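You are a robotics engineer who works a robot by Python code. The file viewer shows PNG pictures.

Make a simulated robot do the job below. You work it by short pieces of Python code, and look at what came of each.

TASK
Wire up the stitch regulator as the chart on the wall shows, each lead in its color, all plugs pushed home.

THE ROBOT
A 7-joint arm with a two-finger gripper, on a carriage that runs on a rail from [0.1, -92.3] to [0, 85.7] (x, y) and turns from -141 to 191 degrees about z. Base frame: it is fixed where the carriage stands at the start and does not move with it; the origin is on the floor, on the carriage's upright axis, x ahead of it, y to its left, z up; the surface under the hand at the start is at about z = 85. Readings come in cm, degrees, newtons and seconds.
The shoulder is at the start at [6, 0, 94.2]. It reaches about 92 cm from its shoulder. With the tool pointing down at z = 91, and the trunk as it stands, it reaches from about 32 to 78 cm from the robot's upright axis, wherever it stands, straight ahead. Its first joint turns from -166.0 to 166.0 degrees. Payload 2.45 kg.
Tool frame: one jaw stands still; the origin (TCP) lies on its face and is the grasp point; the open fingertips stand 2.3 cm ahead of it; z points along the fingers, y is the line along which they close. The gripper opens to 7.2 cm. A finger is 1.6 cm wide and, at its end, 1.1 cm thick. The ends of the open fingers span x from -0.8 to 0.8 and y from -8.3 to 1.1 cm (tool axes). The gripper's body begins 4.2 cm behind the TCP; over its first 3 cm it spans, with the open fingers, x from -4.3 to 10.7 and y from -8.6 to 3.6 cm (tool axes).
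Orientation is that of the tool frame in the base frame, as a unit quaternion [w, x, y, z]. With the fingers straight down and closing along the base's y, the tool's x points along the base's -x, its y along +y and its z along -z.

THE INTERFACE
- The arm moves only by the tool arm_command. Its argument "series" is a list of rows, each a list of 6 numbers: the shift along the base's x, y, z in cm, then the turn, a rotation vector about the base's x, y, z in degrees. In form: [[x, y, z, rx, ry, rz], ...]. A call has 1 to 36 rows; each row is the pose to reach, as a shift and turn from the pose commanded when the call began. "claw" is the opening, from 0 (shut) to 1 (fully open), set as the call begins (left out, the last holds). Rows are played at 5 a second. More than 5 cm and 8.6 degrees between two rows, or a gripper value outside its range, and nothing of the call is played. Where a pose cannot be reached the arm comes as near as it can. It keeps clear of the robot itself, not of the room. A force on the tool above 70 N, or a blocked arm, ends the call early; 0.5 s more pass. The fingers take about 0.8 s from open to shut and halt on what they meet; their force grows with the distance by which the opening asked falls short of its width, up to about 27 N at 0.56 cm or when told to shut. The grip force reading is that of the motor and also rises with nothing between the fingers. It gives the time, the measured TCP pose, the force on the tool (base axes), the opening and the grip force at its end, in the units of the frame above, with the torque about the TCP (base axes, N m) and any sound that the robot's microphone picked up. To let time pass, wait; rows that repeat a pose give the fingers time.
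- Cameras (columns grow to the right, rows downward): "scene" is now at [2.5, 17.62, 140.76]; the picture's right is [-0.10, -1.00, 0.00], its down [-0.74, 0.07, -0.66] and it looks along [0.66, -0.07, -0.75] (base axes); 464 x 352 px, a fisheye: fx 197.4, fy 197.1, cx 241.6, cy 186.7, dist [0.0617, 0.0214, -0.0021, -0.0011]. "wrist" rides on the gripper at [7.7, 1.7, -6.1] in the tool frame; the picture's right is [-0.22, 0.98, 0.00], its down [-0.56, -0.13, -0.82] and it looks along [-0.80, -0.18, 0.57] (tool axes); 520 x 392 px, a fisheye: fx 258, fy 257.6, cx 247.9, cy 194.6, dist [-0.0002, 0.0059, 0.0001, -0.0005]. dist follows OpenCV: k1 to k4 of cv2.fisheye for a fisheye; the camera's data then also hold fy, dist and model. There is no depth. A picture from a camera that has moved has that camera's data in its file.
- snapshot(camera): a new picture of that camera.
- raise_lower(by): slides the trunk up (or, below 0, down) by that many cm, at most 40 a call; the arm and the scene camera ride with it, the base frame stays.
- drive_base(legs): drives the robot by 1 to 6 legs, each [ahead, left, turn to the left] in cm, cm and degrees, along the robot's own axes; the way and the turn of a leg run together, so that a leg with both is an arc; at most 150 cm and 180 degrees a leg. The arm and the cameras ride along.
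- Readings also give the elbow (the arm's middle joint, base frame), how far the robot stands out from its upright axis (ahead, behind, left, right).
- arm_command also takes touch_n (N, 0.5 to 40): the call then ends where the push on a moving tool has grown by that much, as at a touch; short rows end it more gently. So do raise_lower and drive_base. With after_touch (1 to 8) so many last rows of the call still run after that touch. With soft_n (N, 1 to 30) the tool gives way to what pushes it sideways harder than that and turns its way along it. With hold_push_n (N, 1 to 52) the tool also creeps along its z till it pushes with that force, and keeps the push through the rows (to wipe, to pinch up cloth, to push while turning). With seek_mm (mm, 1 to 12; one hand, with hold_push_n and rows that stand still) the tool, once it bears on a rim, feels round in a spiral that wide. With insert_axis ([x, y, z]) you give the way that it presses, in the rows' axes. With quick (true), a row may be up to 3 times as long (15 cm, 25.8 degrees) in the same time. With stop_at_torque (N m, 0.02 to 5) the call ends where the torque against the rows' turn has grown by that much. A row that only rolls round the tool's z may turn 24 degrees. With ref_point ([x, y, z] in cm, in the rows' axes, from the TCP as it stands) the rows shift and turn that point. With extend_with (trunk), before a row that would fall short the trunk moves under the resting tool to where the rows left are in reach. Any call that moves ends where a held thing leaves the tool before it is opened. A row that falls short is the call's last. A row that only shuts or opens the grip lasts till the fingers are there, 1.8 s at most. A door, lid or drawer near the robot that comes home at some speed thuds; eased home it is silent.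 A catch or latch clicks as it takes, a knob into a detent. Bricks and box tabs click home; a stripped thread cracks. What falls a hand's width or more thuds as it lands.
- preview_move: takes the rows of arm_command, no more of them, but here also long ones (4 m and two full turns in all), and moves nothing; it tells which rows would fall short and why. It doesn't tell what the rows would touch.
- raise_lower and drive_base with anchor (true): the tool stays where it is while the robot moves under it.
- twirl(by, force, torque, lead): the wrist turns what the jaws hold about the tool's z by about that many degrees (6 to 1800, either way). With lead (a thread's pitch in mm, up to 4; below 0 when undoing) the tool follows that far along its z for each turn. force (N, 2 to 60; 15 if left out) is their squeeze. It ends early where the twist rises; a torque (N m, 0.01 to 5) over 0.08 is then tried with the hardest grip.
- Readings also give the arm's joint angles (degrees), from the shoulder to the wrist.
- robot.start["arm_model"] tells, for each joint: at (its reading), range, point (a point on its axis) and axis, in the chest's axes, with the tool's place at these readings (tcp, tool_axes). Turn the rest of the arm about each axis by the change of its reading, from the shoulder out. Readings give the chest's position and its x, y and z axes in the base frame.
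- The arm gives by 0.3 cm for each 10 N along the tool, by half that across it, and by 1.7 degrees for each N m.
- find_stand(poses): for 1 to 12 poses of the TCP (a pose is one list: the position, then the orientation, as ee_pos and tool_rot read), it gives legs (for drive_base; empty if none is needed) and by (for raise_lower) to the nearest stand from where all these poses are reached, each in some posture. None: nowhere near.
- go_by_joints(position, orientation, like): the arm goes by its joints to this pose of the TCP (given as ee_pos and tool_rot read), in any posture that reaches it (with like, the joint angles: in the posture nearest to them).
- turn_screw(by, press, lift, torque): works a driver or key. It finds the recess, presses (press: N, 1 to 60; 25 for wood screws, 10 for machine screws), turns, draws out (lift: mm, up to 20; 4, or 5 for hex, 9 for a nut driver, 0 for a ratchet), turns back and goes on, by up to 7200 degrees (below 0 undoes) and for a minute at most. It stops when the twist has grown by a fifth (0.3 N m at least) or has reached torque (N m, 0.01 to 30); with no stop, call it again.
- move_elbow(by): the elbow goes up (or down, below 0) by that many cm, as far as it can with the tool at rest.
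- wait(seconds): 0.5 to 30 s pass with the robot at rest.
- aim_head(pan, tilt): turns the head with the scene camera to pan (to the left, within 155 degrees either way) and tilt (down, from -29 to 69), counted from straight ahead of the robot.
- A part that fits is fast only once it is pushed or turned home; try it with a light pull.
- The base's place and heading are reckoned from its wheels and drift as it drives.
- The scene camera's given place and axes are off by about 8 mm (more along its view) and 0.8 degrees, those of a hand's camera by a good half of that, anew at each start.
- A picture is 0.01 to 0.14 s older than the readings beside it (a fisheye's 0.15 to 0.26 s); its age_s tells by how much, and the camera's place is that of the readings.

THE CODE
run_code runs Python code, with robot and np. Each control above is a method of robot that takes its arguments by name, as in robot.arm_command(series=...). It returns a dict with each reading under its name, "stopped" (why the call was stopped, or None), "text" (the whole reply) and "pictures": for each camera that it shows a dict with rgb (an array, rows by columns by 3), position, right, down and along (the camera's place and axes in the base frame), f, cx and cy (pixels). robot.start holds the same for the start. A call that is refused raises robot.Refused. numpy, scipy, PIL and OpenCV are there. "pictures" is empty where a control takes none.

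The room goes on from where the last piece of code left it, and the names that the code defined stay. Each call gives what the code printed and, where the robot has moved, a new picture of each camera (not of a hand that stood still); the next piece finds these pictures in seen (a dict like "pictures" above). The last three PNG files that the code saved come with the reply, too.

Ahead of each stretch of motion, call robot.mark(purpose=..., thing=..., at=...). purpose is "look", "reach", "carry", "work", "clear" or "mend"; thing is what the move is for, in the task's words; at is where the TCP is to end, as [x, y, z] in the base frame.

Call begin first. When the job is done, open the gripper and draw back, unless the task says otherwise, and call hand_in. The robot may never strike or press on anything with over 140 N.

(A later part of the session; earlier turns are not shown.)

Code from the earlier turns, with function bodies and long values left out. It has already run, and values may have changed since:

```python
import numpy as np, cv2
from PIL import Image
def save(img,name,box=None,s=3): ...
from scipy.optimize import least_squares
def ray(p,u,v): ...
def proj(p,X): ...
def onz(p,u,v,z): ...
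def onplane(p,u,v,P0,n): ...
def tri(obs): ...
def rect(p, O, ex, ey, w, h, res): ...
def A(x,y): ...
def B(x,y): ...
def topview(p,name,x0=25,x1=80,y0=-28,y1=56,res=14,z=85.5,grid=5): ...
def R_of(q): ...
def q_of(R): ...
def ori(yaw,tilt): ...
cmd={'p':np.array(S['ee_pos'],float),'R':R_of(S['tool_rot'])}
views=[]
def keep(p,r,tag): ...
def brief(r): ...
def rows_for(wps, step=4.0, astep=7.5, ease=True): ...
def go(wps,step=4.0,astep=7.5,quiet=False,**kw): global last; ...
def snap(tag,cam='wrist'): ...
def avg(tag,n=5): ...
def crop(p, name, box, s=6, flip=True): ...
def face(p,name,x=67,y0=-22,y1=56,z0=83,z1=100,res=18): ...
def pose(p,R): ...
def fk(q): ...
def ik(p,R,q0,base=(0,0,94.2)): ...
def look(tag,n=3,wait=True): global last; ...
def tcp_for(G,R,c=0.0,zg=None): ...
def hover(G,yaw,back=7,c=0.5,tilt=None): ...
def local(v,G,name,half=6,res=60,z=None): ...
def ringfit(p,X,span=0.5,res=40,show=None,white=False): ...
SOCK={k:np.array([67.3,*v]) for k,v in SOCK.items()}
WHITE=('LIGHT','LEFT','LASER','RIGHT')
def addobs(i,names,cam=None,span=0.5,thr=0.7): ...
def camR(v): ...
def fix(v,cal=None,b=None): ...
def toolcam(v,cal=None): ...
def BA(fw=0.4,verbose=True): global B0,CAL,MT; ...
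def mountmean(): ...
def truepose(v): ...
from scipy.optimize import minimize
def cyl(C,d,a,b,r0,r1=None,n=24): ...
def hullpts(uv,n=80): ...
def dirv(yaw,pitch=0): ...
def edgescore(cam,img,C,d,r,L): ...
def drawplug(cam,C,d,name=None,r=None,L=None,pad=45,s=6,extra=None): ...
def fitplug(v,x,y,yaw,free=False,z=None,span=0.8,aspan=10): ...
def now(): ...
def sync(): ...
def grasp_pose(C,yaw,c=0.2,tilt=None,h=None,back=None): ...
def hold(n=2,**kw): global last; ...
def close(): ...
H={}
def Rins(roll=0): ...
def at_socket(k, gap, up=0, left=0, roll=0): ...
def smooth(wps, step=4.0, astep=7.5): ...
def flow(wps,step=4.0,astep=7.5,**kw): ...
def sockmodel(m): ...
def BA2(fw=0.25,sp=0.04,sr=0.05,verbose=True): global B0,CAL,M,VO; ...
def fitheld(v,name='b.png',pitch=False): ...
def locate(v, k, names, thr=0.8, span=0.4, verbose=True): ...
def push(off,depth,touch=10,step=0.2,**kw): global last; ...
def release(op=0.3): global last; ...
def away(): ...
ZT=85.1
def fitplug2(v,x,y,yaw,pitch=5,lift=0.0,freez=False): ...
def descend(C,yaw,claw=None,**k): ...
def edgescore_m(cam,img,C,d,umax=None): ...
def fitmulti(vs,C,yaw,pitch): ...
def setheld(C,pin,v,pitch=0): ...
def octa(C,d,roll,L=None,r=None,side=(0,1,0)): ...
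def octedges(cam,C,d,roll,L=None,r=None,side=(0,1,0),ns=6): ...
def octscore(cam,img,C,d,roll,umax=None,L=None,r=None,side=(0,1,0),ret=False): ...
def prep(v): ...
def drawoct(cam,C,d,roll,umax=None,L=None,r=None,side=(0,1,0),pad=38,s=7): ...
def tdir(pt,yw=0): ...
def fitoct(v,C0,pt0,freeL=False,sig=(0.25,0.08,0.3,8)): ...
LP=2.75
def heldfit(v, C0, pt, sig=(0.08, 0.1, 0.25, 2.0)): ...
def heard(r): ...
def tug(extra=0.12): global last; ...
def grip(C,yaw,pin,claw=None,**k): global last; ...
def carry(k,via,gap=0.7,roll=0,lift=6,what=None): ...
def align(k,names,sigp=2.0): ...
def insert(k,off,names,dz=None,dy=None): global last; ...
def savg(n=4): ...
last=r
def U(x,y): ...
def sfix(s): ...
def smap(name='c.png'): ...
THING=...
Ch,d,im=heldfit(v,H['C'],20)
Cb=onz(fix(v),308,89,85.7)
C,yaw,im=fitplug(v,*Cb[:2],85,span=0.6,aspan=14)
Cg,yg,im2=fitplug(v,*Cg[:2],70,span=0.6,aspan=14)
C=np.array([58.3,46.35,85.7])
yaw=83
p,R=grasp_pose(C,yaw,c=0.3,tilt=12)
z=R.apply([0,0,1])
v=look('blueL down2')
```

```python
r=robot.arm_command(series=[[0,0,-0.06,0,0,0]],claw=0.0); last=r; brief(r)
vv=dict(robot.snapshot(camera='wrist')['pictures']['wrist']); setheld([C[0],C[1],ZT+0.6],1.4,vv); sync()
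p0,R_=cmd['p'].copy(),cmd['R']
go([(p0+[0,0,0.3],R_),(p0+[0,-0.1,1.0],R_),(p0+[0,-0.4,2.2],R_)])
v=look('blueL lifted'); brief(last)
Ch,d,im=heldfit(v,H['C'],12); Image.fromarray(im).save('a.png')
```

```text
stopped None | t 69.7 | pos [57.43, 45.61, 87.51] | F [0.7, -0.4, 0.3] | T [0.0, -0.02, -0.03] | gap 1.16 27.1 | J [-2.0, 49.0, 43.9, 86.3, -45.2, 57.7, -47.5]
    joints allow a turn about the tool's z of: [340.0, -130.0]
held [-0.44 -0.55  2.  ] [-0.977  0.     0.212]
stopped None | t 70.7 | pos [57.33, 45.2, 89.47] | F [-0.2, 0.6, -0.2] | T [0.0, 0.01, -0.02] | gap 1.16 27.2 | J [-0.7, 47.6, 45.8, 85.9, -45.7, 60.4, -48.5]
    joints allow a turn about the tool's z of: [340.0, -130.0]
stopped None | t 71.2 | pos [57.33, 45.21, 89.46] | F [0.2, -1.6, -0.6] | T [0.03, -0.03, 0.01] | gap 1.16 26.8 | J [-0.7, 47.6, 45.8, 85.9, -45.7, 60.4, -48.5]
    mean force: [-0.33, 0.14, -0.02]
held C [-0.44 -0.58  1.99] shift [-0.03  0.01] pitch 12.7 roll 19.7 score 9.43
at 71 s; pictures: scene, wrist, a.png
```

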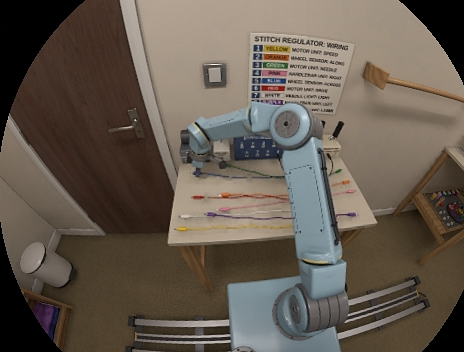

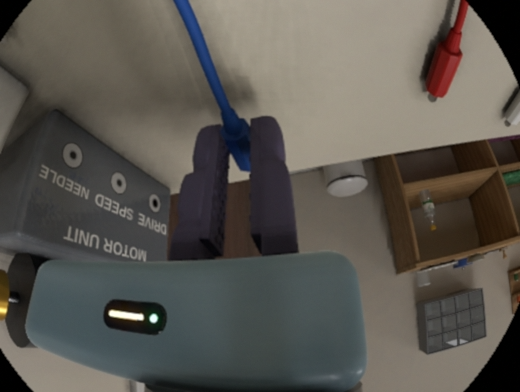

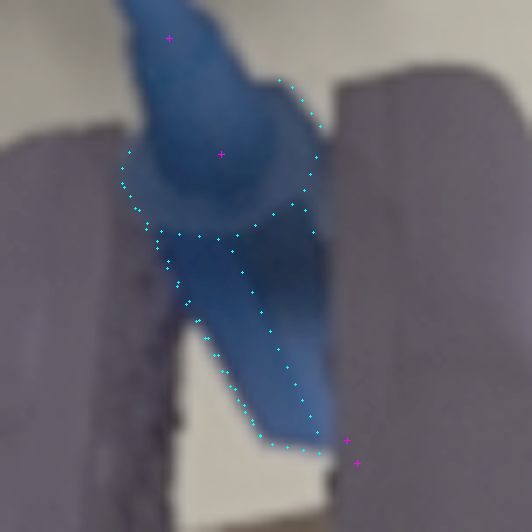

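```python
H.update(C=Ch,d=tdir(12.3)); sync()
def carry(k,via,gap=0.7,roll=0,lift=(0,0,5),what=None,step=4.0):
    p0,R_=cmd['p'].copy(),cmd['R']; pe,Re=at_socket(k,gap,roll=roll)
    robot.mark(purpose='carry',thing=what or THING+' to socket '+k,at=list(map(float,pe)))
    w=smooth([(p0+np.array(lift),R_)]+via+[(pe+[-3.5,0,2.0],Re),(pe+[-1.5,0,0.1],Re),(pe,Re)],step)
    if p0[2]<88.5: w=[(p0+(w[0][0]-p0)*0.25,R_)]+w
    pv=robot.preview_move(series=rows_for(w,4.9,8.5))['text']
    if 'every row' not in pv: print('NOT MOVED:',pv); return False
    r=go(w,4.9,8.5); return r['stopped'] is None and r['finger_gap']>1.0
if carry('5',[([54,28,98],ori(40,12))],lift=(0,-5,5)):
    off=align('5',['4','3','8','ALONG'],sigp=1.0)
```

```text
stopped None | t 74.6 | pos [63.07, 9.51, 94.38] | F [0.2, 0.5, 0.1] | T [0.03, 0.0, -0.01] | gap 1.16 26.4 | J [23.3, 33.6, 26.3, 92.5, -33.7, 53.4, -3.9]
    joints allow a turn about the tool's z of: [300.0, -190.0]
held C [-0.43 -0.58  2.  ] shift [-0.01 -0.02] pitch 13.7 roll 20.8 score 6.23
   4 0.96 [ 0.   -0.05  0.05]
   3 0.97 [ 0.   -0.07  0.05]
   8 0.98 [ 0.   -0.05  0.07]
   ALONG 0.98 [0.   0.08 0.05]
tip->socket [0.39 0.17 0.13] axis [ 1.    -0.001 -0.022]
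at 75 s; pictures: scene, wrist, a.png
```

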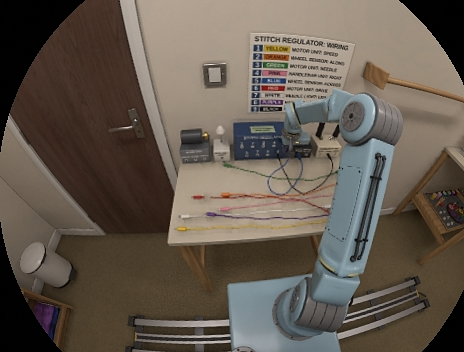

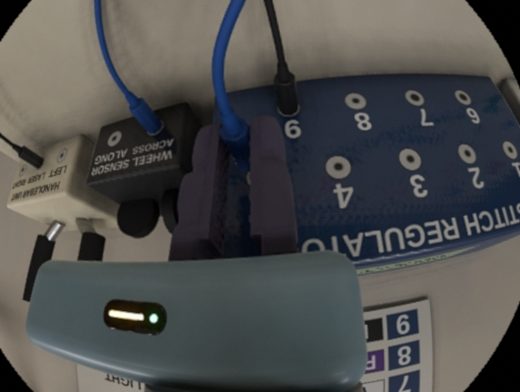

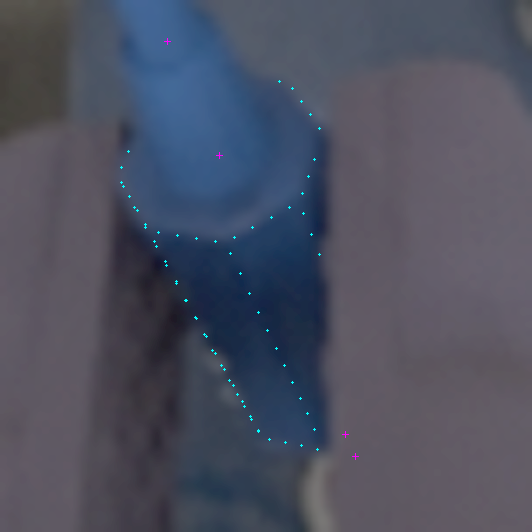

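```python
ok,o=insert('5',off,['4','3','8'],dz=0.08)
```

```text
stopped None | t 76.2 | pos [63.93, 9.89, 94.36] | F [-2.8, -1.5, -3.3] | T [-0.01, 0.17, -0.04] | gap 1.16 27.2 | J [22.4, 34.7, 26.0, 90.3, -34.2, 55.0, -4.3]
    joints allow a turn about the tool's z of: [300.0, -180.0]
stopped None | t 77.5 | pos [64.85, 9.81, 94.47] | F [-10.8, -1.0, -4.8] | T [0.02, 0.29, -0.09] | gap 1.16 26.9 | J [21.5, 36.2, 25.6, 87.2, -34.7, 57.4, -5.2]
    joints allow a turn about the tool's z of: [290.0, -180.0]
    heard: snap
mean F [-10.38, -0.37, -4.34] []
tip->socket [-1.45 -0.04  0.11] axis [ 0.999 -0.007 -0.036]
at 78 s; pictures: scene, wrist, b.png
```

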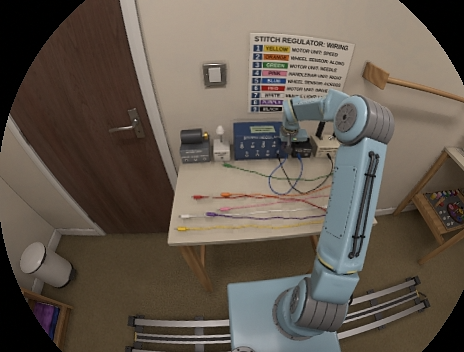

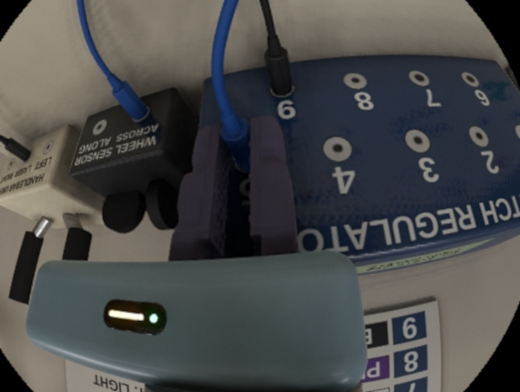

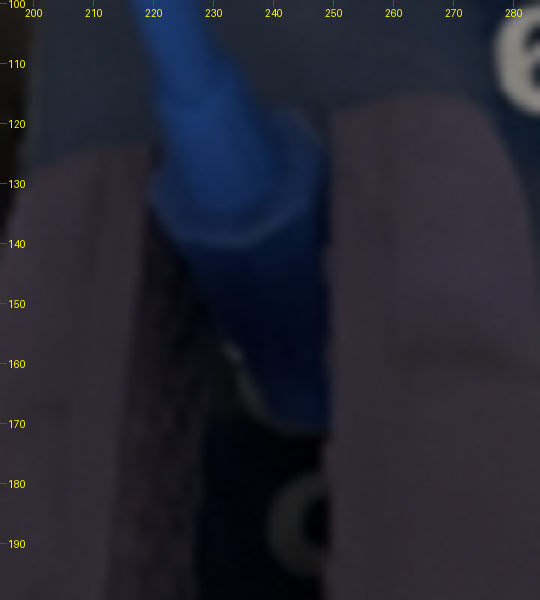

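```python
def tug(extra=0.14):
    global last
    F=last.get('mean force',last['wrist_force']); d=float(max(0,-F[0])*0.035+extra)
    robot.mark(purpose='work',thing=THING+': light pull',at=list(map(float,now()[0])))
    r=robot.arm_command(series=[[-d*0.75,0,0,0,0,0],[-d,0,0,0,0,0]]); last=r; print('tug',round(d,2),'F',r['wrist_force'],r['ee_pos'],heard(r)); return r
r=tug()
if not heard(r):
    release()
    p,R=grasp_pose([64.0,33.87,85.7],80,c=5.3,tilt=15); p=p-6*R.apply([0,0,1])
    w=away(); THING='green lead, left plug'
    robot.mark(purpose='reach',thing=THING,at=list(map(float,p)))
    flow(w+[([55,20,102],ori(40,15)),(p+[-0.5,-2,3],R),(p,R)])
    v=look('greenL hover'); C,yaw,im=fitplug(v,64,33.9,67,span=0.6,aspan=7); Image.fromarray(im).save('b.png')
    smap()
```

```text
tug 0.5 F [3.2, -2.9, -3.1] [64.82, 9.81, 94.43] []
opened 2.16 [-1.0, 0.8, -0.2] []
stopped None | t 82.8 | pos [57.92, 32.59, 93.33] | F [0.2, -1.0, 0.2] | T [0.0, 0.03, 0.02] | gap 2.16 0.1 | J [17.5, 40.2, 49.6, 94.6, -37.7, 58.5, -59.9]
    joints allow a turn about the tool's z of: [360.0, -130.0]
plug [63.7  33.79 85.71] yaw 66.5 r 0.61 L 2.75 score 14.7
at 83 s; pictures: scene, wrist, b.png, c.png
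```

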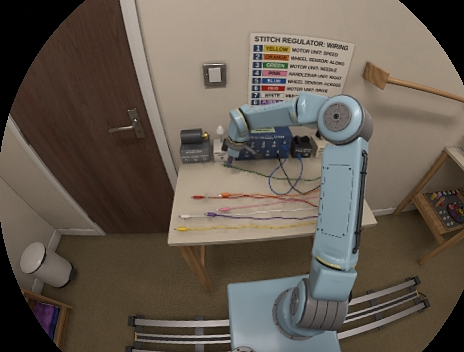

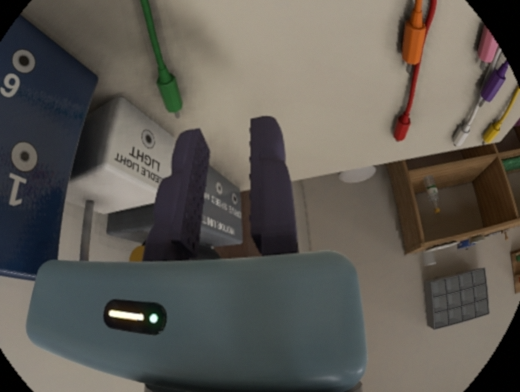

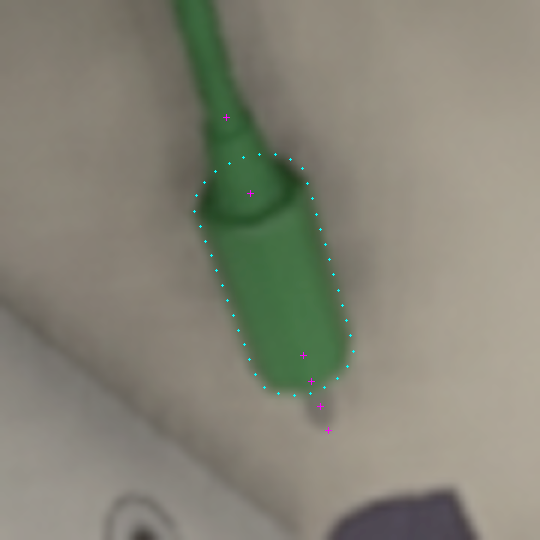

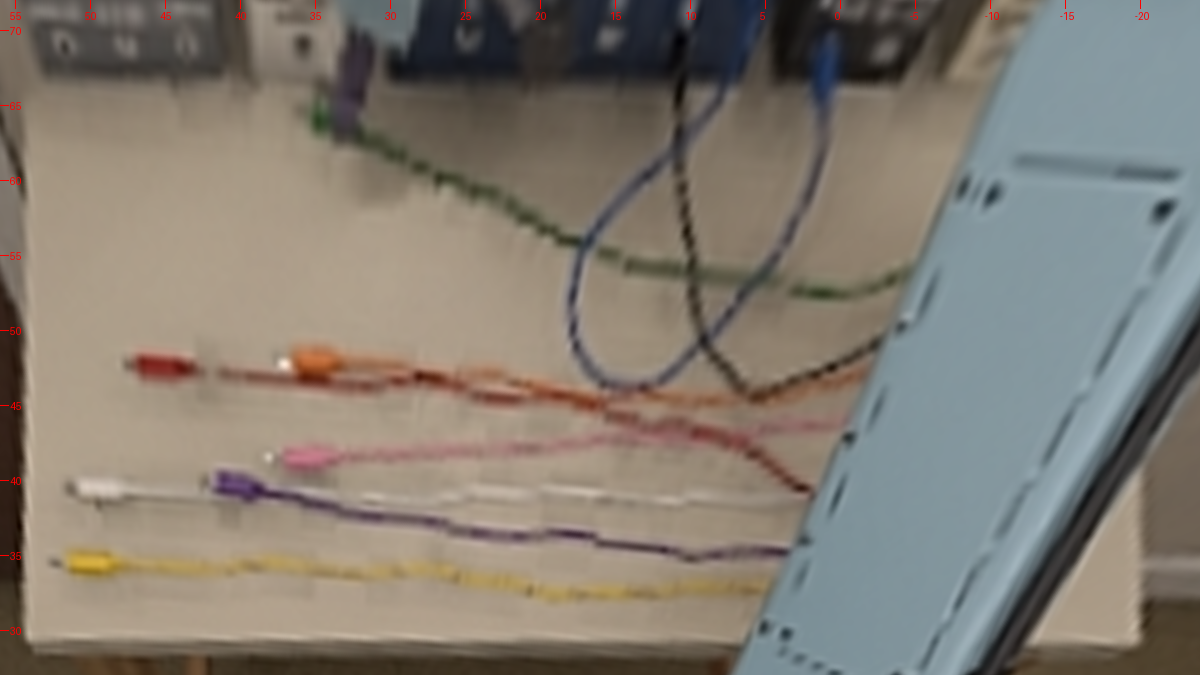

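```python
for k in ('6','1','LIGHT'):
    uv,s_,Y=ringfit(fix(v),SOCK[k],0.5,white=k in WHITE); print(k,round(s_,2),(Y-SOCK[k]).round(2))
C=np.array([63.75,33.8,85.7])
sync(); p,R=grasp_pose(C,80,c=5.15,tilt=15,h=2.55); z=R.apply([0,0,1]); print(p)
robot.mark(purpose='reach',thing=THING,at=list(map(float,p)))
go([(p-5*z,R),(p-4*z,R),(p-3*z,R),(p-2*z,R),(p-1.2*z,R),(p-0.5*z,R),(p-0.1*z,R),(p,R)],claw=0.97)
if not last['stopped'] and abs(last['wrist_force'][2])<5 and abs(last['wrist_force'][0])<5:
    r=robot.arm_command(series=[[0,0,0,0,0,0]],claw=0.26); last=r; brief(r)
v=look('greenL swept'); crop(v,'b.png',(160,70,300,200),6)
```

```text
6 0.87 [0.   0.02 0.  ]
1 0.95 [0. 0. 0.]
LIGHT 0.95 [ 0.   -0.02  0.05]
[57.91731674 33.89172744 87.65      ]
stopped None | t 85.0 | pos [57.87, 33.62, 87.51] | F [0.5, 0.3, -0.7] | T [0.0, 0.02, 0.02] | gap 6.92 0.0 | J [14.0, 44.4, 45.7, 97.6, -39.1, 49.9, -54.1]
    joints allow a turn about the tool's z of: [360.0, -130.0]
stopped None | t 86.0 | pos [57.87, 33.61, 87.53] | F [-0.5, 0.6, -0.1] | T [0.01, -0.04, -0.02] | gap 1.89 0.1 | J [14.0, 44.4, 45.7, 97.6, -39.1, 49.9, -54.1]
    mean force: [-0.22, 0.04, 0.02]
    joints allow a turn about the tool's z of: [360.0, -130.0]
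at 87 s; pictures: scene, wrist, b.png
```

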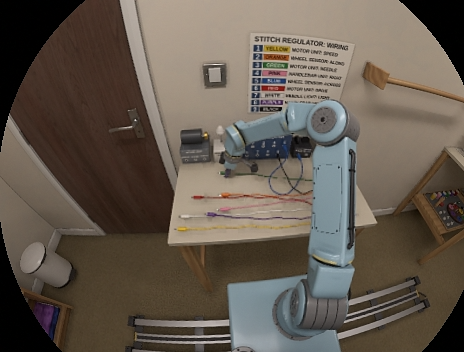

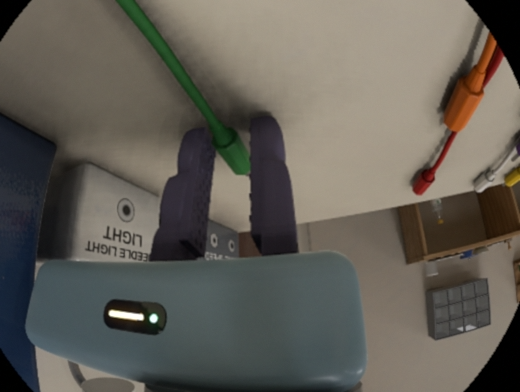

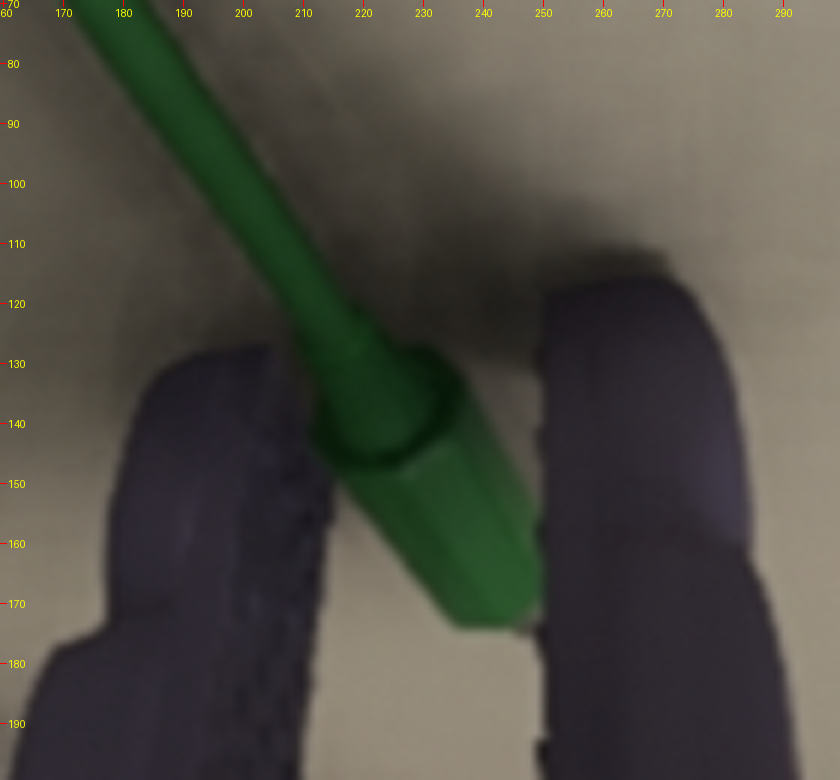

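```python
def fitnear(v,x,y,yaw,z=None,span=0.6,umax=248):
    cam=fix(v); img=prep(v); z=ZT+0.6 if z is None else z
    def un(q): 
        d=dirv(q[2]*10); return np.array([q[0],q[1],z]),d,q[3]*40,umax,None,None,np.cross([0,0,1],d)
    cost=lambda q:-octscore(cam,img,*un(q))
    g=np.arange(-span,span+.01,0.12)
    st=sorted([(cost(q),list(q)) for q in [[x+a,y+b,(yaw+w)/10,ro/40] for a in g for b in g for w in(-5,0,5) for ro in (0,22)]])[:5]
    s=min((minimize(cost,q,method='Nelder-Mead',options=dict(xatol=3e-3,fatol=1e-3,initial_simplex=np.vstack([q,q+0.08*np.eye(4)]))) for _,q in st),key=lambda s:s.fun)
    u=un(s.x); print('near',u[0].round(2),'yaw',round(s.x[2]*10,1),'score',round(-s.fun,2)); return u[0],s.x[2]*10,drawoct(cam,*u)
g=onz(fix(v),230,150,85.7); C,yaw,im=fitnear(v,*g[:2],85); Image.fromarray(im).save('a.png')
pt,Rt=truepose(v); print(Rt.inv().apply(C-pt))
```

```text
near [59.05 34.9  85.7 ] yaw 82.8 score 9.33
[-0.90399515 -1.11480292  2.18761641]
at 87 s; pictures: a.png
```

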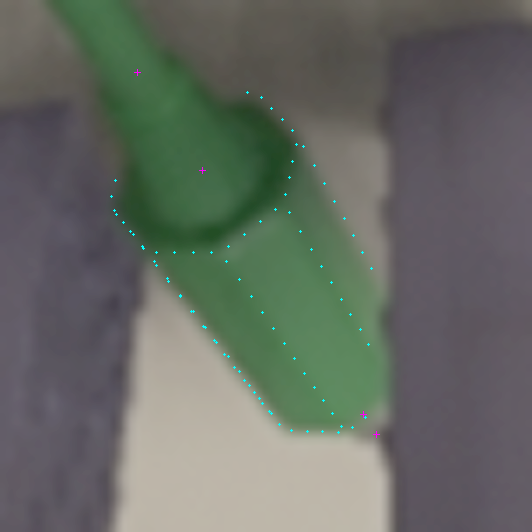

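```python
sync(); d=dirv(80)*0.5
go([(cmd['p']+d+[0,0,-0.04],cmd['R'])],quiet=True)
r=robot.arm_command(series=[[0,0,0,0,0,0]],claw=0.0); last=r; brief(r)
vv=dict(robot.snapshot(camera='wrist')['pictures']['wrist']); setheld([C[0],C[1],ZT+0.6],1.4,vv); sync()
p0,R_=cmd['p'].copy(),cmd['R']
robot.mark(purpose='carry',thing='green lead, drawn out from under the others',at=[54,56,103])
w=smooth([(p0+[0,0.5,3],R_),([55.5,46,95],R_),([54,56,103],R_)],step=2.5)
go([(p0+[0,0,0.4],R_)]+w,4.9,8.5)
v=look('green pull1'); brief(last); smap()
Ch,d,im=heldfit(v,H['C'],15); Image.fromarray(im).save('a.png')
```

```text
stopped None | t 87.6 | pos [57.86, 34.2, 87.62] | F [0.2, 0.4, 0.4] | T [0.03, 0.03, 0.0] | gap 1.18 27.3 | J [13.2, 44.5, 45.5, 97.1, -39.1, 50.1, -53.7]
    mean force: [0.19, 0.11, 0.57]
    joints allow a turn about the tool's z of: [360.0, -130.0]
held [-0.27 -0.55  2.14] [-0.967  0.     0.256]
stopped None | t 90.8 | pos [54.08, 56.02, 102.89] | F [0.0, 0.2, -0.6] | T [-0.03, 0.0, 0.01] | gap 1.18 26.9 | J [-15.9, 42.7, 43.6, 66.6, -44.5, 79.9, -48.3]
    joints allow a turn about the tool's z of: [320.0, -130.0]
stopped None | t 91.3 | pos [54.07, 56.01, 102.87] | F [-0.8, 0.1, 0.1] | T [0.01, 0.01, -0.03] | gap 1.18 27.2 | J [-15.8, 42.7, 43.6, 66.7, -44.5, 79.8, -48.2]
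    mean force: [0.05, 0.04, -0.35]
held C [-0.4  -0.57  2.02] shift [-0.02  0.17] pitch 15.4 roll 20.2 score 5.66
at 91 s; pictures: scene, wrist, c.png, a.png
```

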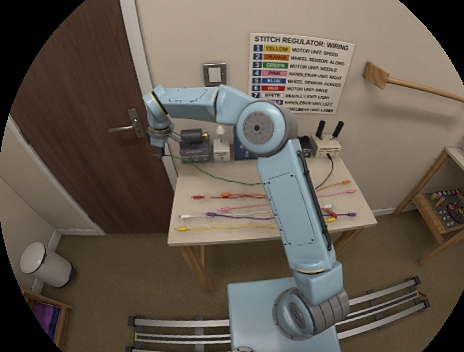

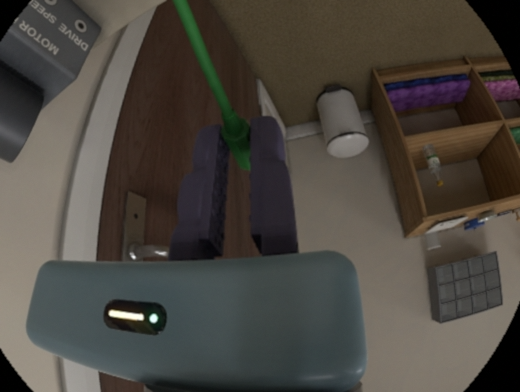

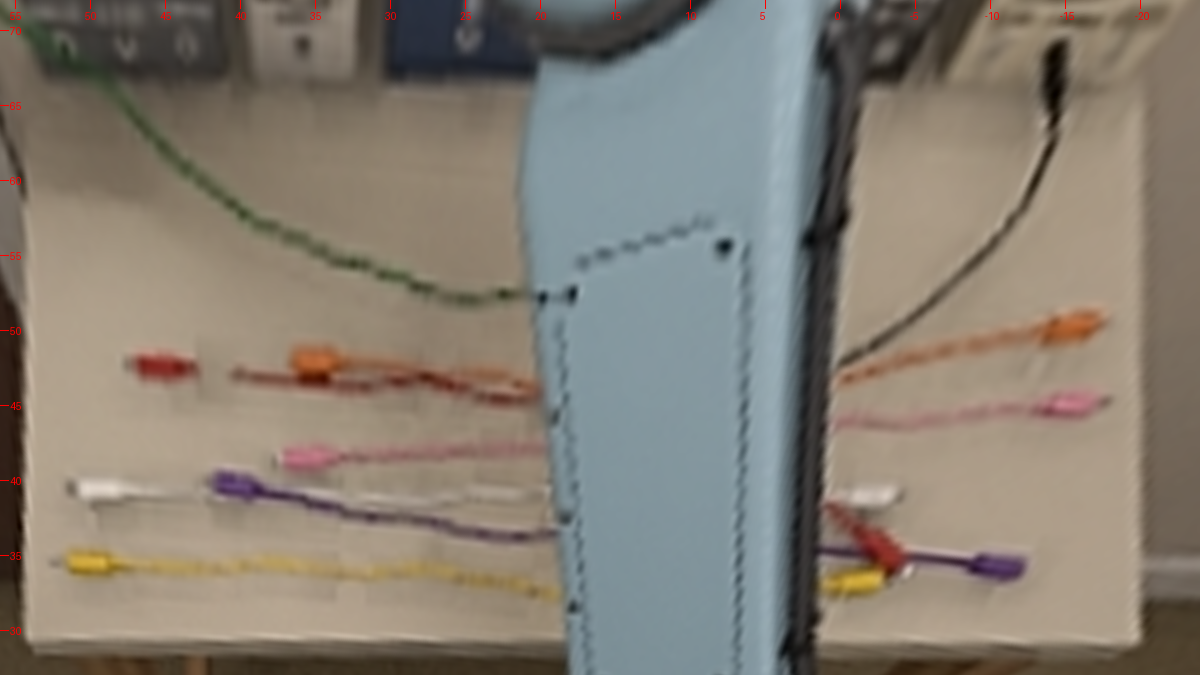

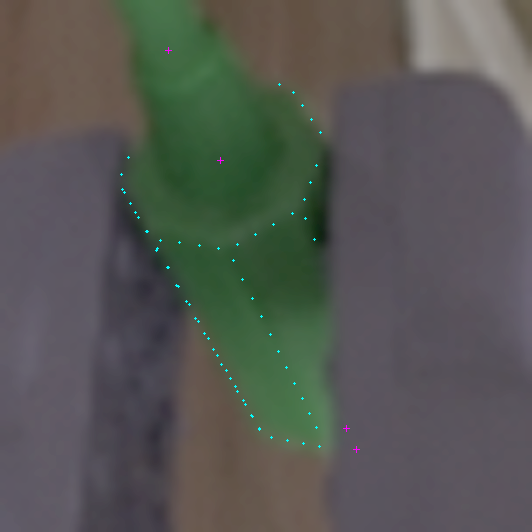

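```python
H.update(C=Ch,d=tdir(15)); sync()
robot.mark(purpose='carry',thing='green lead, drawn out from under the others',at=[55,65,114])
flow([([55,65,114],ori(65,15))],step=2.5)
v=look('green pull2'); brief(last); smap();
```

```text
NOT MOVED: would fall short: row 6, 7 (row 6: the arm is stretched; short by 1.7 cm and 2.0 degrees; the last pose is in reach with the trunk moved by 5.0 cm; with extend_with the robot looks for a place from which the rows are in reach)
stopped None | t 91.9 | pos [54.07, 56.01, 102.87] | F [-0.3, 0.2, 0.7] | T [0.01, 0.03, -0.02] | gap 1.18 26.6 | J [-15.8, 42.7, 43.6, 66.7, -44.5, 79.7, -48.2]
    mean force: [-0.02, 0.16, 0.23]
at 92 s; pictures: scene, wrist, c.png
```

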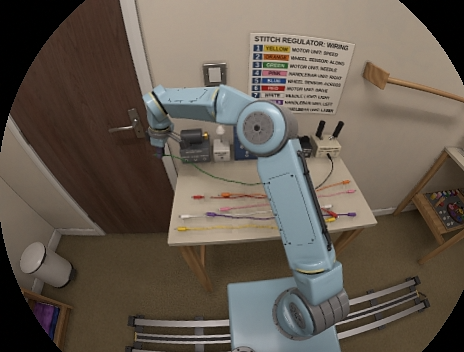

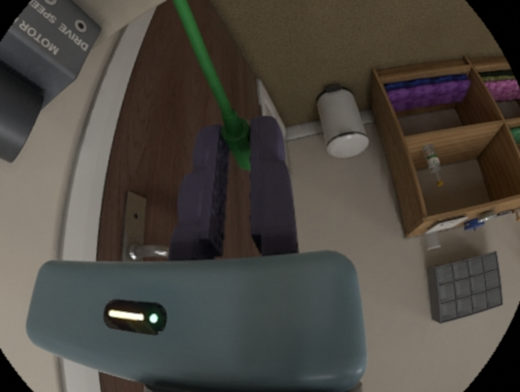

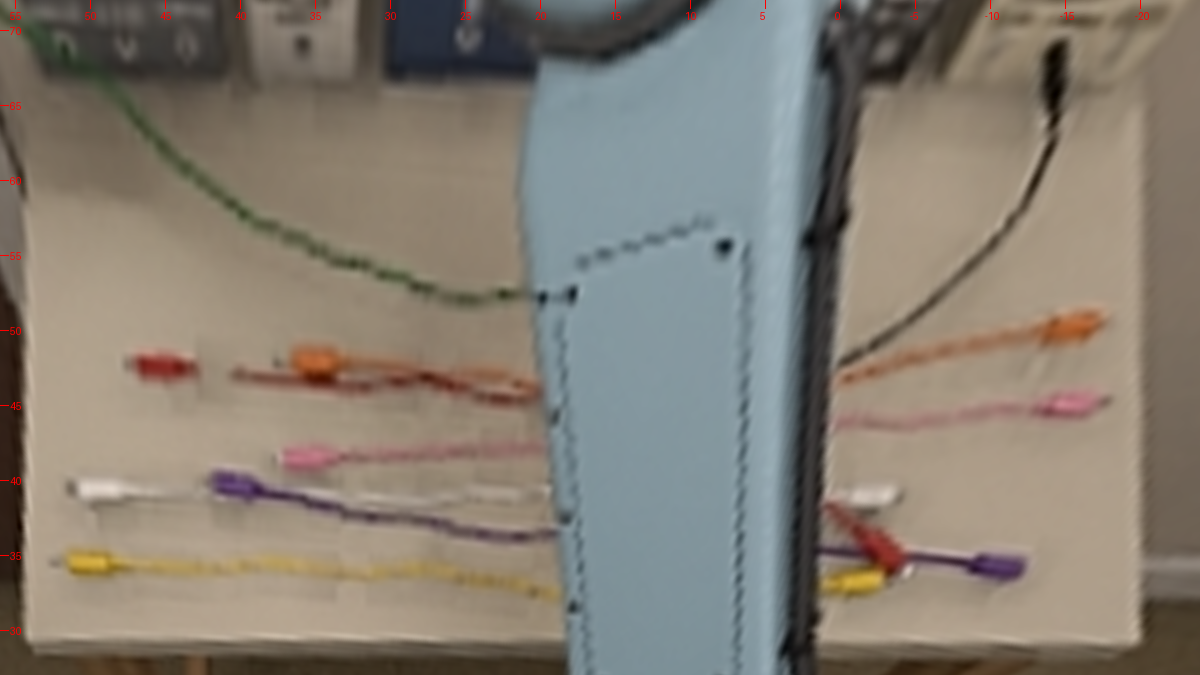

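```python
robot.mark(purpose='carry',thing='green lead, drawn out from under the others',at=[54,65,114])
r=flow([([54,65,114],ori(65,38))],step=2.5)
if r is not None:
    v=look('green pull2'); brief(last); smap();
```

```text
stopped None | t 93.8 | pos [54.36, 64.82, 114.07] | F [-0.1, 0.3, 0.1] | T [0.02, 0.0, 0.01] | gap 1.18 26.9 | J [-22.6, 40.3, 44.0, 55.6, -38.8, 64.5, -26.5]
    joints allow a turn about the tool's z of: [220.0, -150.0]
stopped None | t 94.4 | pos [54.37, 64.82, 114.04] | F [-0.2, 0.2, -0.3] | T [-0.02, 0.03, 0.03] | gap 1.18 27.0 | J [-22.6, 40.3, 44.0, 55.6, -38.8, 64.6, -26.6]
    mean force: [-0.06, -0.31, -0.14]
at 94 s; pictures: scene, wrist, c.png
```

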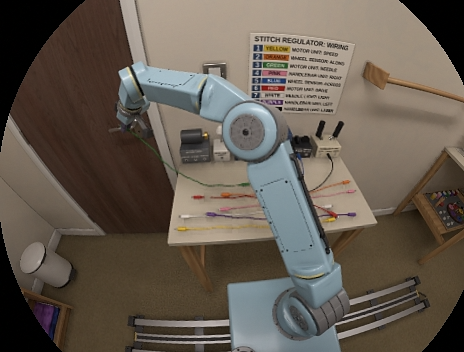

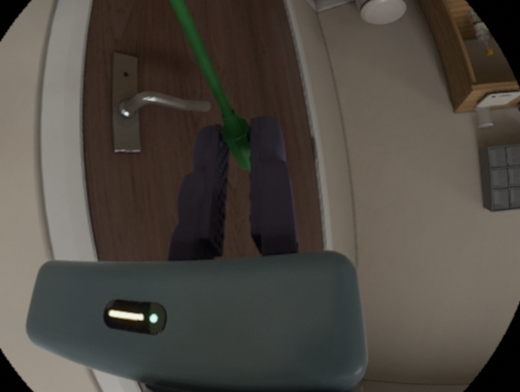

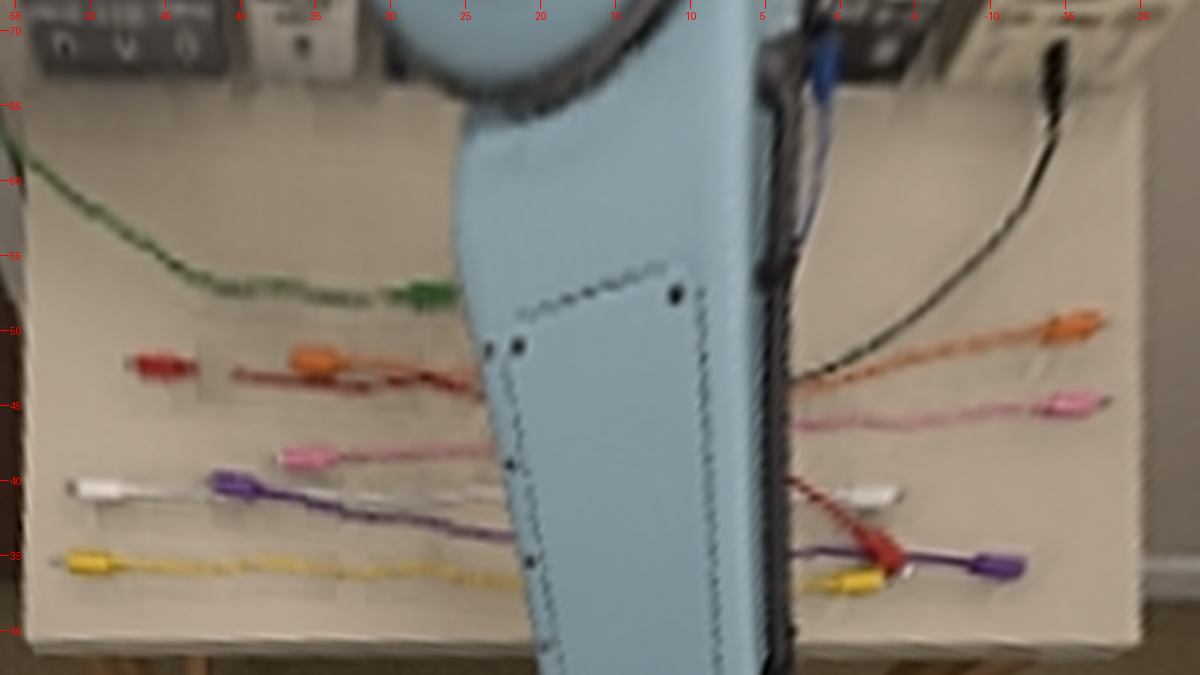

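```python
sync()
if carry('NEEDLE',[([58,50,101],ori(25,20))],lift=(0.5,-4,-2),step=3.5):
    off=align('NEEDLE',['DRIVE','SPEED','LIGHT'],sigp=0.5); smap()
```

```text
stopped None | t 97.4 | pos [62.74, 43.78, 88.86] | F [0.0, 0.3, 1.5] | T [0.03, -0.01, 0.01] | gap 1.18 26.8 | J [-19.5, 44.3, 16.1, 80.2, -40.7, 54.5, 32.0]
    joints allow a turn about the tool's z of: [250.0, -210.0]
held C [-0.42 -0.48  2.03] shift [0.09 0.01] pitch 15.2 roll -10.7 score 4.42
   DRIVE 0.76 [ 0.   -0.02  0.02]
   SPEED 0.91 [ 0.   -0.05  0.02]
   LIGHT 0.94 [ 0.   -0.17  0.05]
tip->socket [ 0.79 -0.14  0.09] axis [ 1.     0.002 -0.008]
at 98 s; pictures: scene, wrist, a.png, c.png
```

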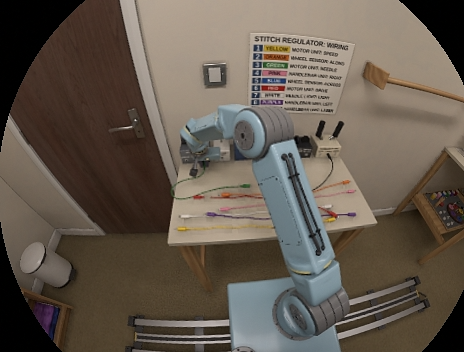

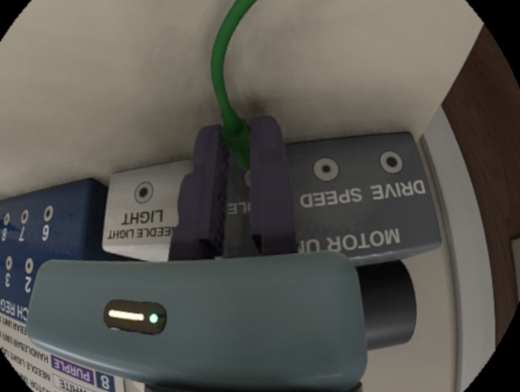

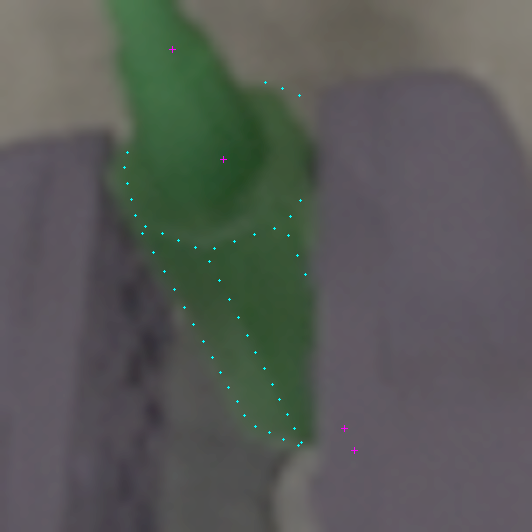

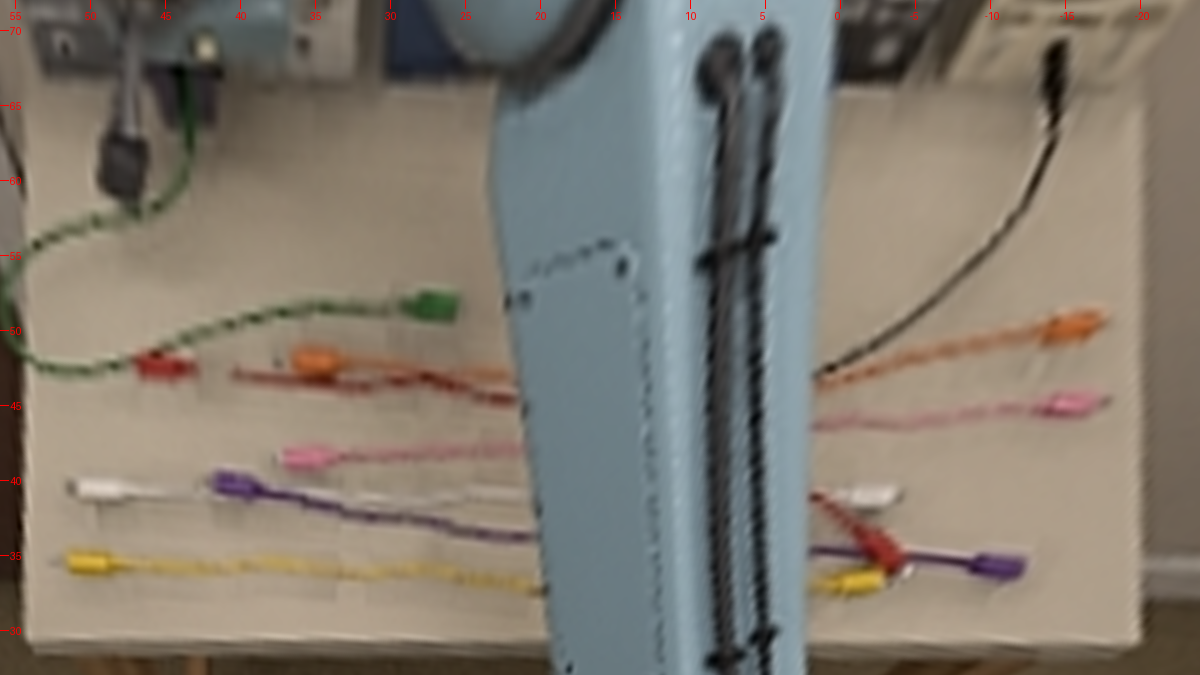

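```python
H.update(C=np.array([-0.41,-0.57,2.02]),d=tdir(15))
off=locate(views[-1],'NEEDLE',['DRIVE','SPEED'],thr=0.7,verbose=False)
ok,o=insert('NEEDLE',off,['SPEED','LIGHT'])
```

```text
tip->socket [0.79 0.03 0.06] axis [ 1.     0.003 -0.004]
stopped stopped in row 5: the force on the tool changed by as much as was asked; the commanded pose now lies on the row's line, as far along as the tool got | t 99.4 | pos [63.38, 43.87, 88.94] | F [-1.4, -0.8, 1.2] | T [-0.03, -0.05, -0.04] | gap 1.18 27.0 | J [-19.5, 44.9, 16.0, 78.7, -40.7, 55.3, 31.2]
    joints allow a turn about the tool's z of: [250.0, -210.0]
    stopped in row 5: the force on the tool changed by as much as was asked; the commanded pose now lies on the row's line, as far along as the tool got
mean F [-1.38, -0.19, 1.35] []
tip->socket [ 0.19 -0.13  0.05] axis [ 1.     0.002 -0.004]
at 100 s; pictures: scene, wrist, b.png
```

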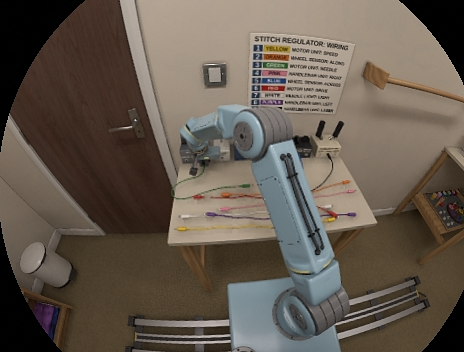

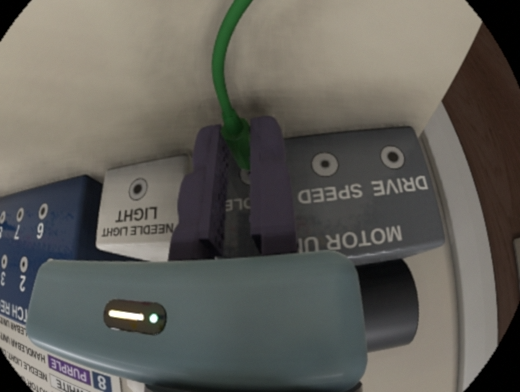

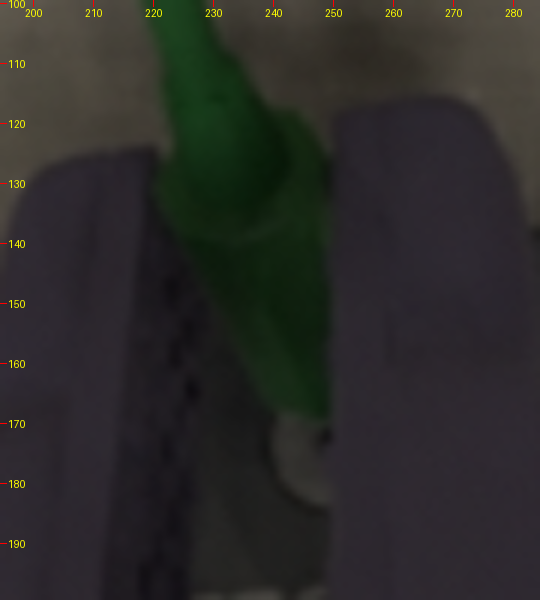

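```python
def locate(v,k,names,thr=0.7,span=0.4,verbose=True,name='b.png'):
    cam=fix(v); ob=[]
    for n in names:
        uv,s,Y=ringfit(cam,SOCK[n],span,res=60,white=n in WHITE)
        if s>thr: ob.append((n,uv))
        if verbose: print('  ',n,round(s,2),(Y-SOCK[n]).round(2))
    f=lambda e:np.concatenate([(proj(cam,SOCK[n]+e)-uv)/0.3 for n,uv in ob]+[e/0.15])
    s=least_squares(f,np.zeros(3),loss='soft_l1'); e=s.x
    p,R=truepose(v); tip=p+R.apply(H['C']+H['d']*(LP/2+H['pin'])); d=R.apply(H['d'])
    off=SOCK[k]+e-tip; print('shift',e.round(2),'res',round(float(np.abs(s.fun[:-3]).max()*.3),2) if ob else None,'tip->socket',off.round(2),'axis',d.round(3))
    x0,y0,sc=205,105,7
    a=cv2.resize(v['rgb'][y0:y0+95,x0:x0+70],None,fx=sc,fy=sc,interpolation=cv2.INTER_CUBIC); a=(255*(a/255.)**0.55).astype(np.uint8)
    g=lambda uv:((uv-[x0,y0]+.5)*sc).round().astype(np.int32); t=np.linspace(0,2*np.pi,24,endpoint=False)
    for rr in (0.7,0.22):
        for P in g(proj(cam,SOCK[k]+e+rr*np.stack([0*t,np.cos(t),np.sin(t)],1))): cv2.circle(a,tuple(map(int,P)),1,(255,0,0),-1)
    cv2.drawMarker(a,tuple(map(int,g(proj(cam,tip)))),(255,0,255),cv2.MARKER_CROSS,9,1)
    for P in g(hullpts(proj(cam,cyl(p+R.apply(H['C']),d,-LP/2,LP/2,0.6)),50)[0]): cv2.circle(a,tuple(map(int,P)),1,(0,255,255),-1)
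    Image.fromarray(a).save(name); return off
o1=locate(views[-2],'NEEDLE',['DRIVE','SPEED','LIGHT','6','1','2'],name='a.png')
off=locate(views[-1],'NEEDLE',['DRIVE','SPEED','LIGHT','6','1','2'])
```

```text
DRIVE 0.76 [ 0.   -0.03  0.02]
   SPEED 0.91 [ 0.   -0.05  0.03]
   LIGHT 0.94 [ 0.   -0.17  0.05]
   6 0.9 [ 0.   -0.28  0.02]
   1 0.33 [ 0.   -0.43 -0.07]
   2 0.98 [ 0.   -0.32  0.08]
shift [-0.13 -0.08  0.09] res 0.3 tip->socket [ 0.67 -0.01  0.12] axis [ 1.     0.003 -0.004]
   DRIVE 0.77 [0.   0.02 0.02]
   SPEED 0.9 [0.   0.   0.02]
   LIGHT 0.94 [ 0.   -0.08  0.02]
   6 0.89 [ 0.   -0.18  0.  ]
   1 0.43 [ 0.   -0.17 -0.02]
   2 0.98 [ 0.   -0.22  0.03]
shift [-0.09 -0.02  0.06] res 0.2 tip->socket [ 0.1  -0.1   0.08] axis [ 1.     0.002 -0.004]
at 100 s; pictures: a.png, b.png
```

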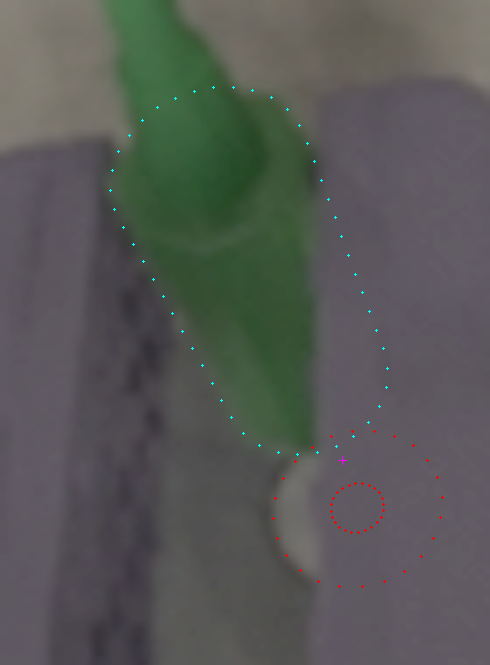

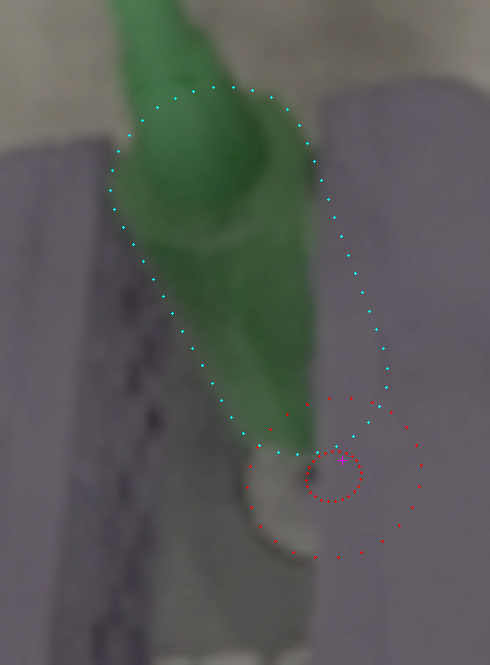

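```python
robot.mark(purpose='work',thing=THING+' into socket NEEDLE',at=list(map(float,at_socket('NEEDLE',-1.4)[0])))
rows=[[-0.08,-0.16,0.05,0,0,0],[0.2,-0.18,0.05,0,0,0],[0.45,-0.18,0.05,0,0,0],[0.7,-0.18,0.05,0,0,0]]
r=robot.arm_command(series=rows,touch_n=7); last=r; brief(r)
if r['stopped'] is None: r=push([0,0,0],1.3,touch=22,step=0.3)
v=look('inNEEDLE'); print(last.get('mean force')); o=locate(v,'NEEDLE',['DRIVE','SPEED','LIGHT','6','2'],verbose=False)
```

```text
stopped None | t 101.1 | pos [63.91, 43.72, 89.12] | F [-2.4, 3.3, 0.8] | T [0.02, -0.01, 0.07] | gap 1.18 26.6 | J [-19.2, 45.5, 16.2, 77.3, -40.5, 56.1, 29.8]
    joints allow a turn about the tool's z of: [250.0, -210.0]
stopped None | t 102.3 | pos [64.69, 43.94, 89.12] | F [-17.6, -4.3, 1.7] | T [-0.08, 0.33, -0.19] | gap 1.18 26.8 | J [-19.3, 47.0, 16.0, 74.1, -40.5, 58.9, 28.3]
    joints allow a turn about the tool's z of: [240.0, -210.0]
    heard: snap
[-17.82, -4.09, 2.45]
shift [-0.11 -0.16  0.07] res 0.41 tip->socket [-1.21 -0.05 -0.05] axis [ 1.    -0.009 -0.017]
at 103 s; pictures: scene, wrist, b.png
```

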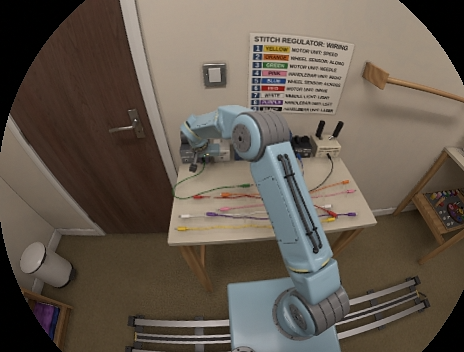

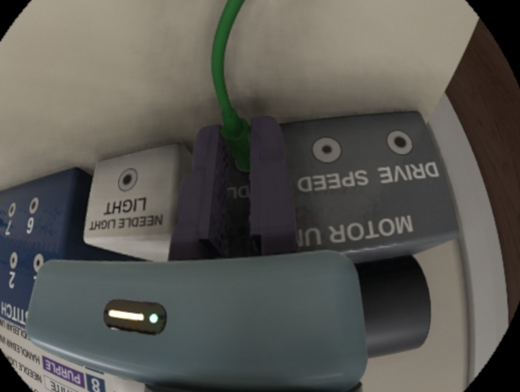

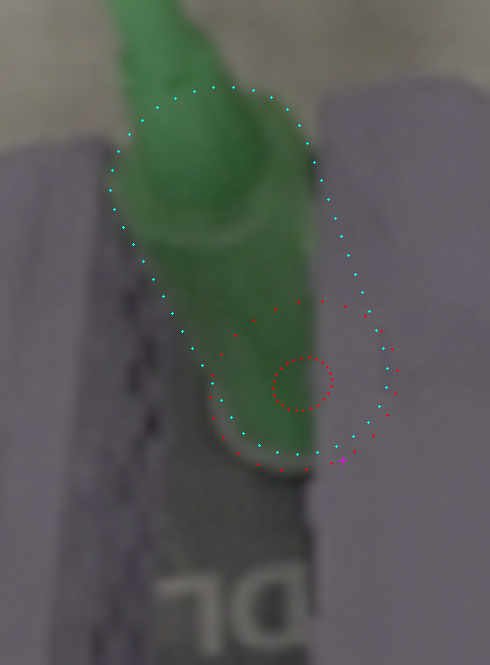

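```python
r=tug()
def spot(name,x,y,yaw,back=7,c=0.5,tilt=20,via=(),claw=0.3):
    global THING
    p,R=hover([x,y,85.7],yaw,back=back,c=c,tilt=tilt); w=away(); THING=name
    robot.mark(purpose='reach',thing=THING,at=list(map(float,p)))
    r=flow(w+list(via)+[(p,R)],step=4.5,astep=8,claw=claw)
    if r is None: return None
    v=look(name+' hover'); local(fix(v),[x,y,85.7],'a.png',6,60); return v
if not heard(r):
    release()
    v=spot('red lead, right plug',35.2,-2.8,-130,via=[([48,22,101],ori(-50,20)),([40,5,99],ori(-110,20))])
```

```text
tug 0.76 F [-0.2, 1.6, 1.0] [64.66, 43.9, 89.08] []
opened 2.16 [-0.8, 1.7, 0.7] []
stopped None | t 108.1 | pos [38.21, -1.51, 94.03] | F [-0.3, -0.5, 1.0] | T [0.0, 0.02, -0.01] | gap 2.16 0.0 | J [-0.9, 15.0, -21.8, 124.2, -33.0, 58.8, 105.8]
    joints allow a turn about the tool's z of: [70.0, -290.0]
at 109 s; pictures: scene, wrist, a.png
```

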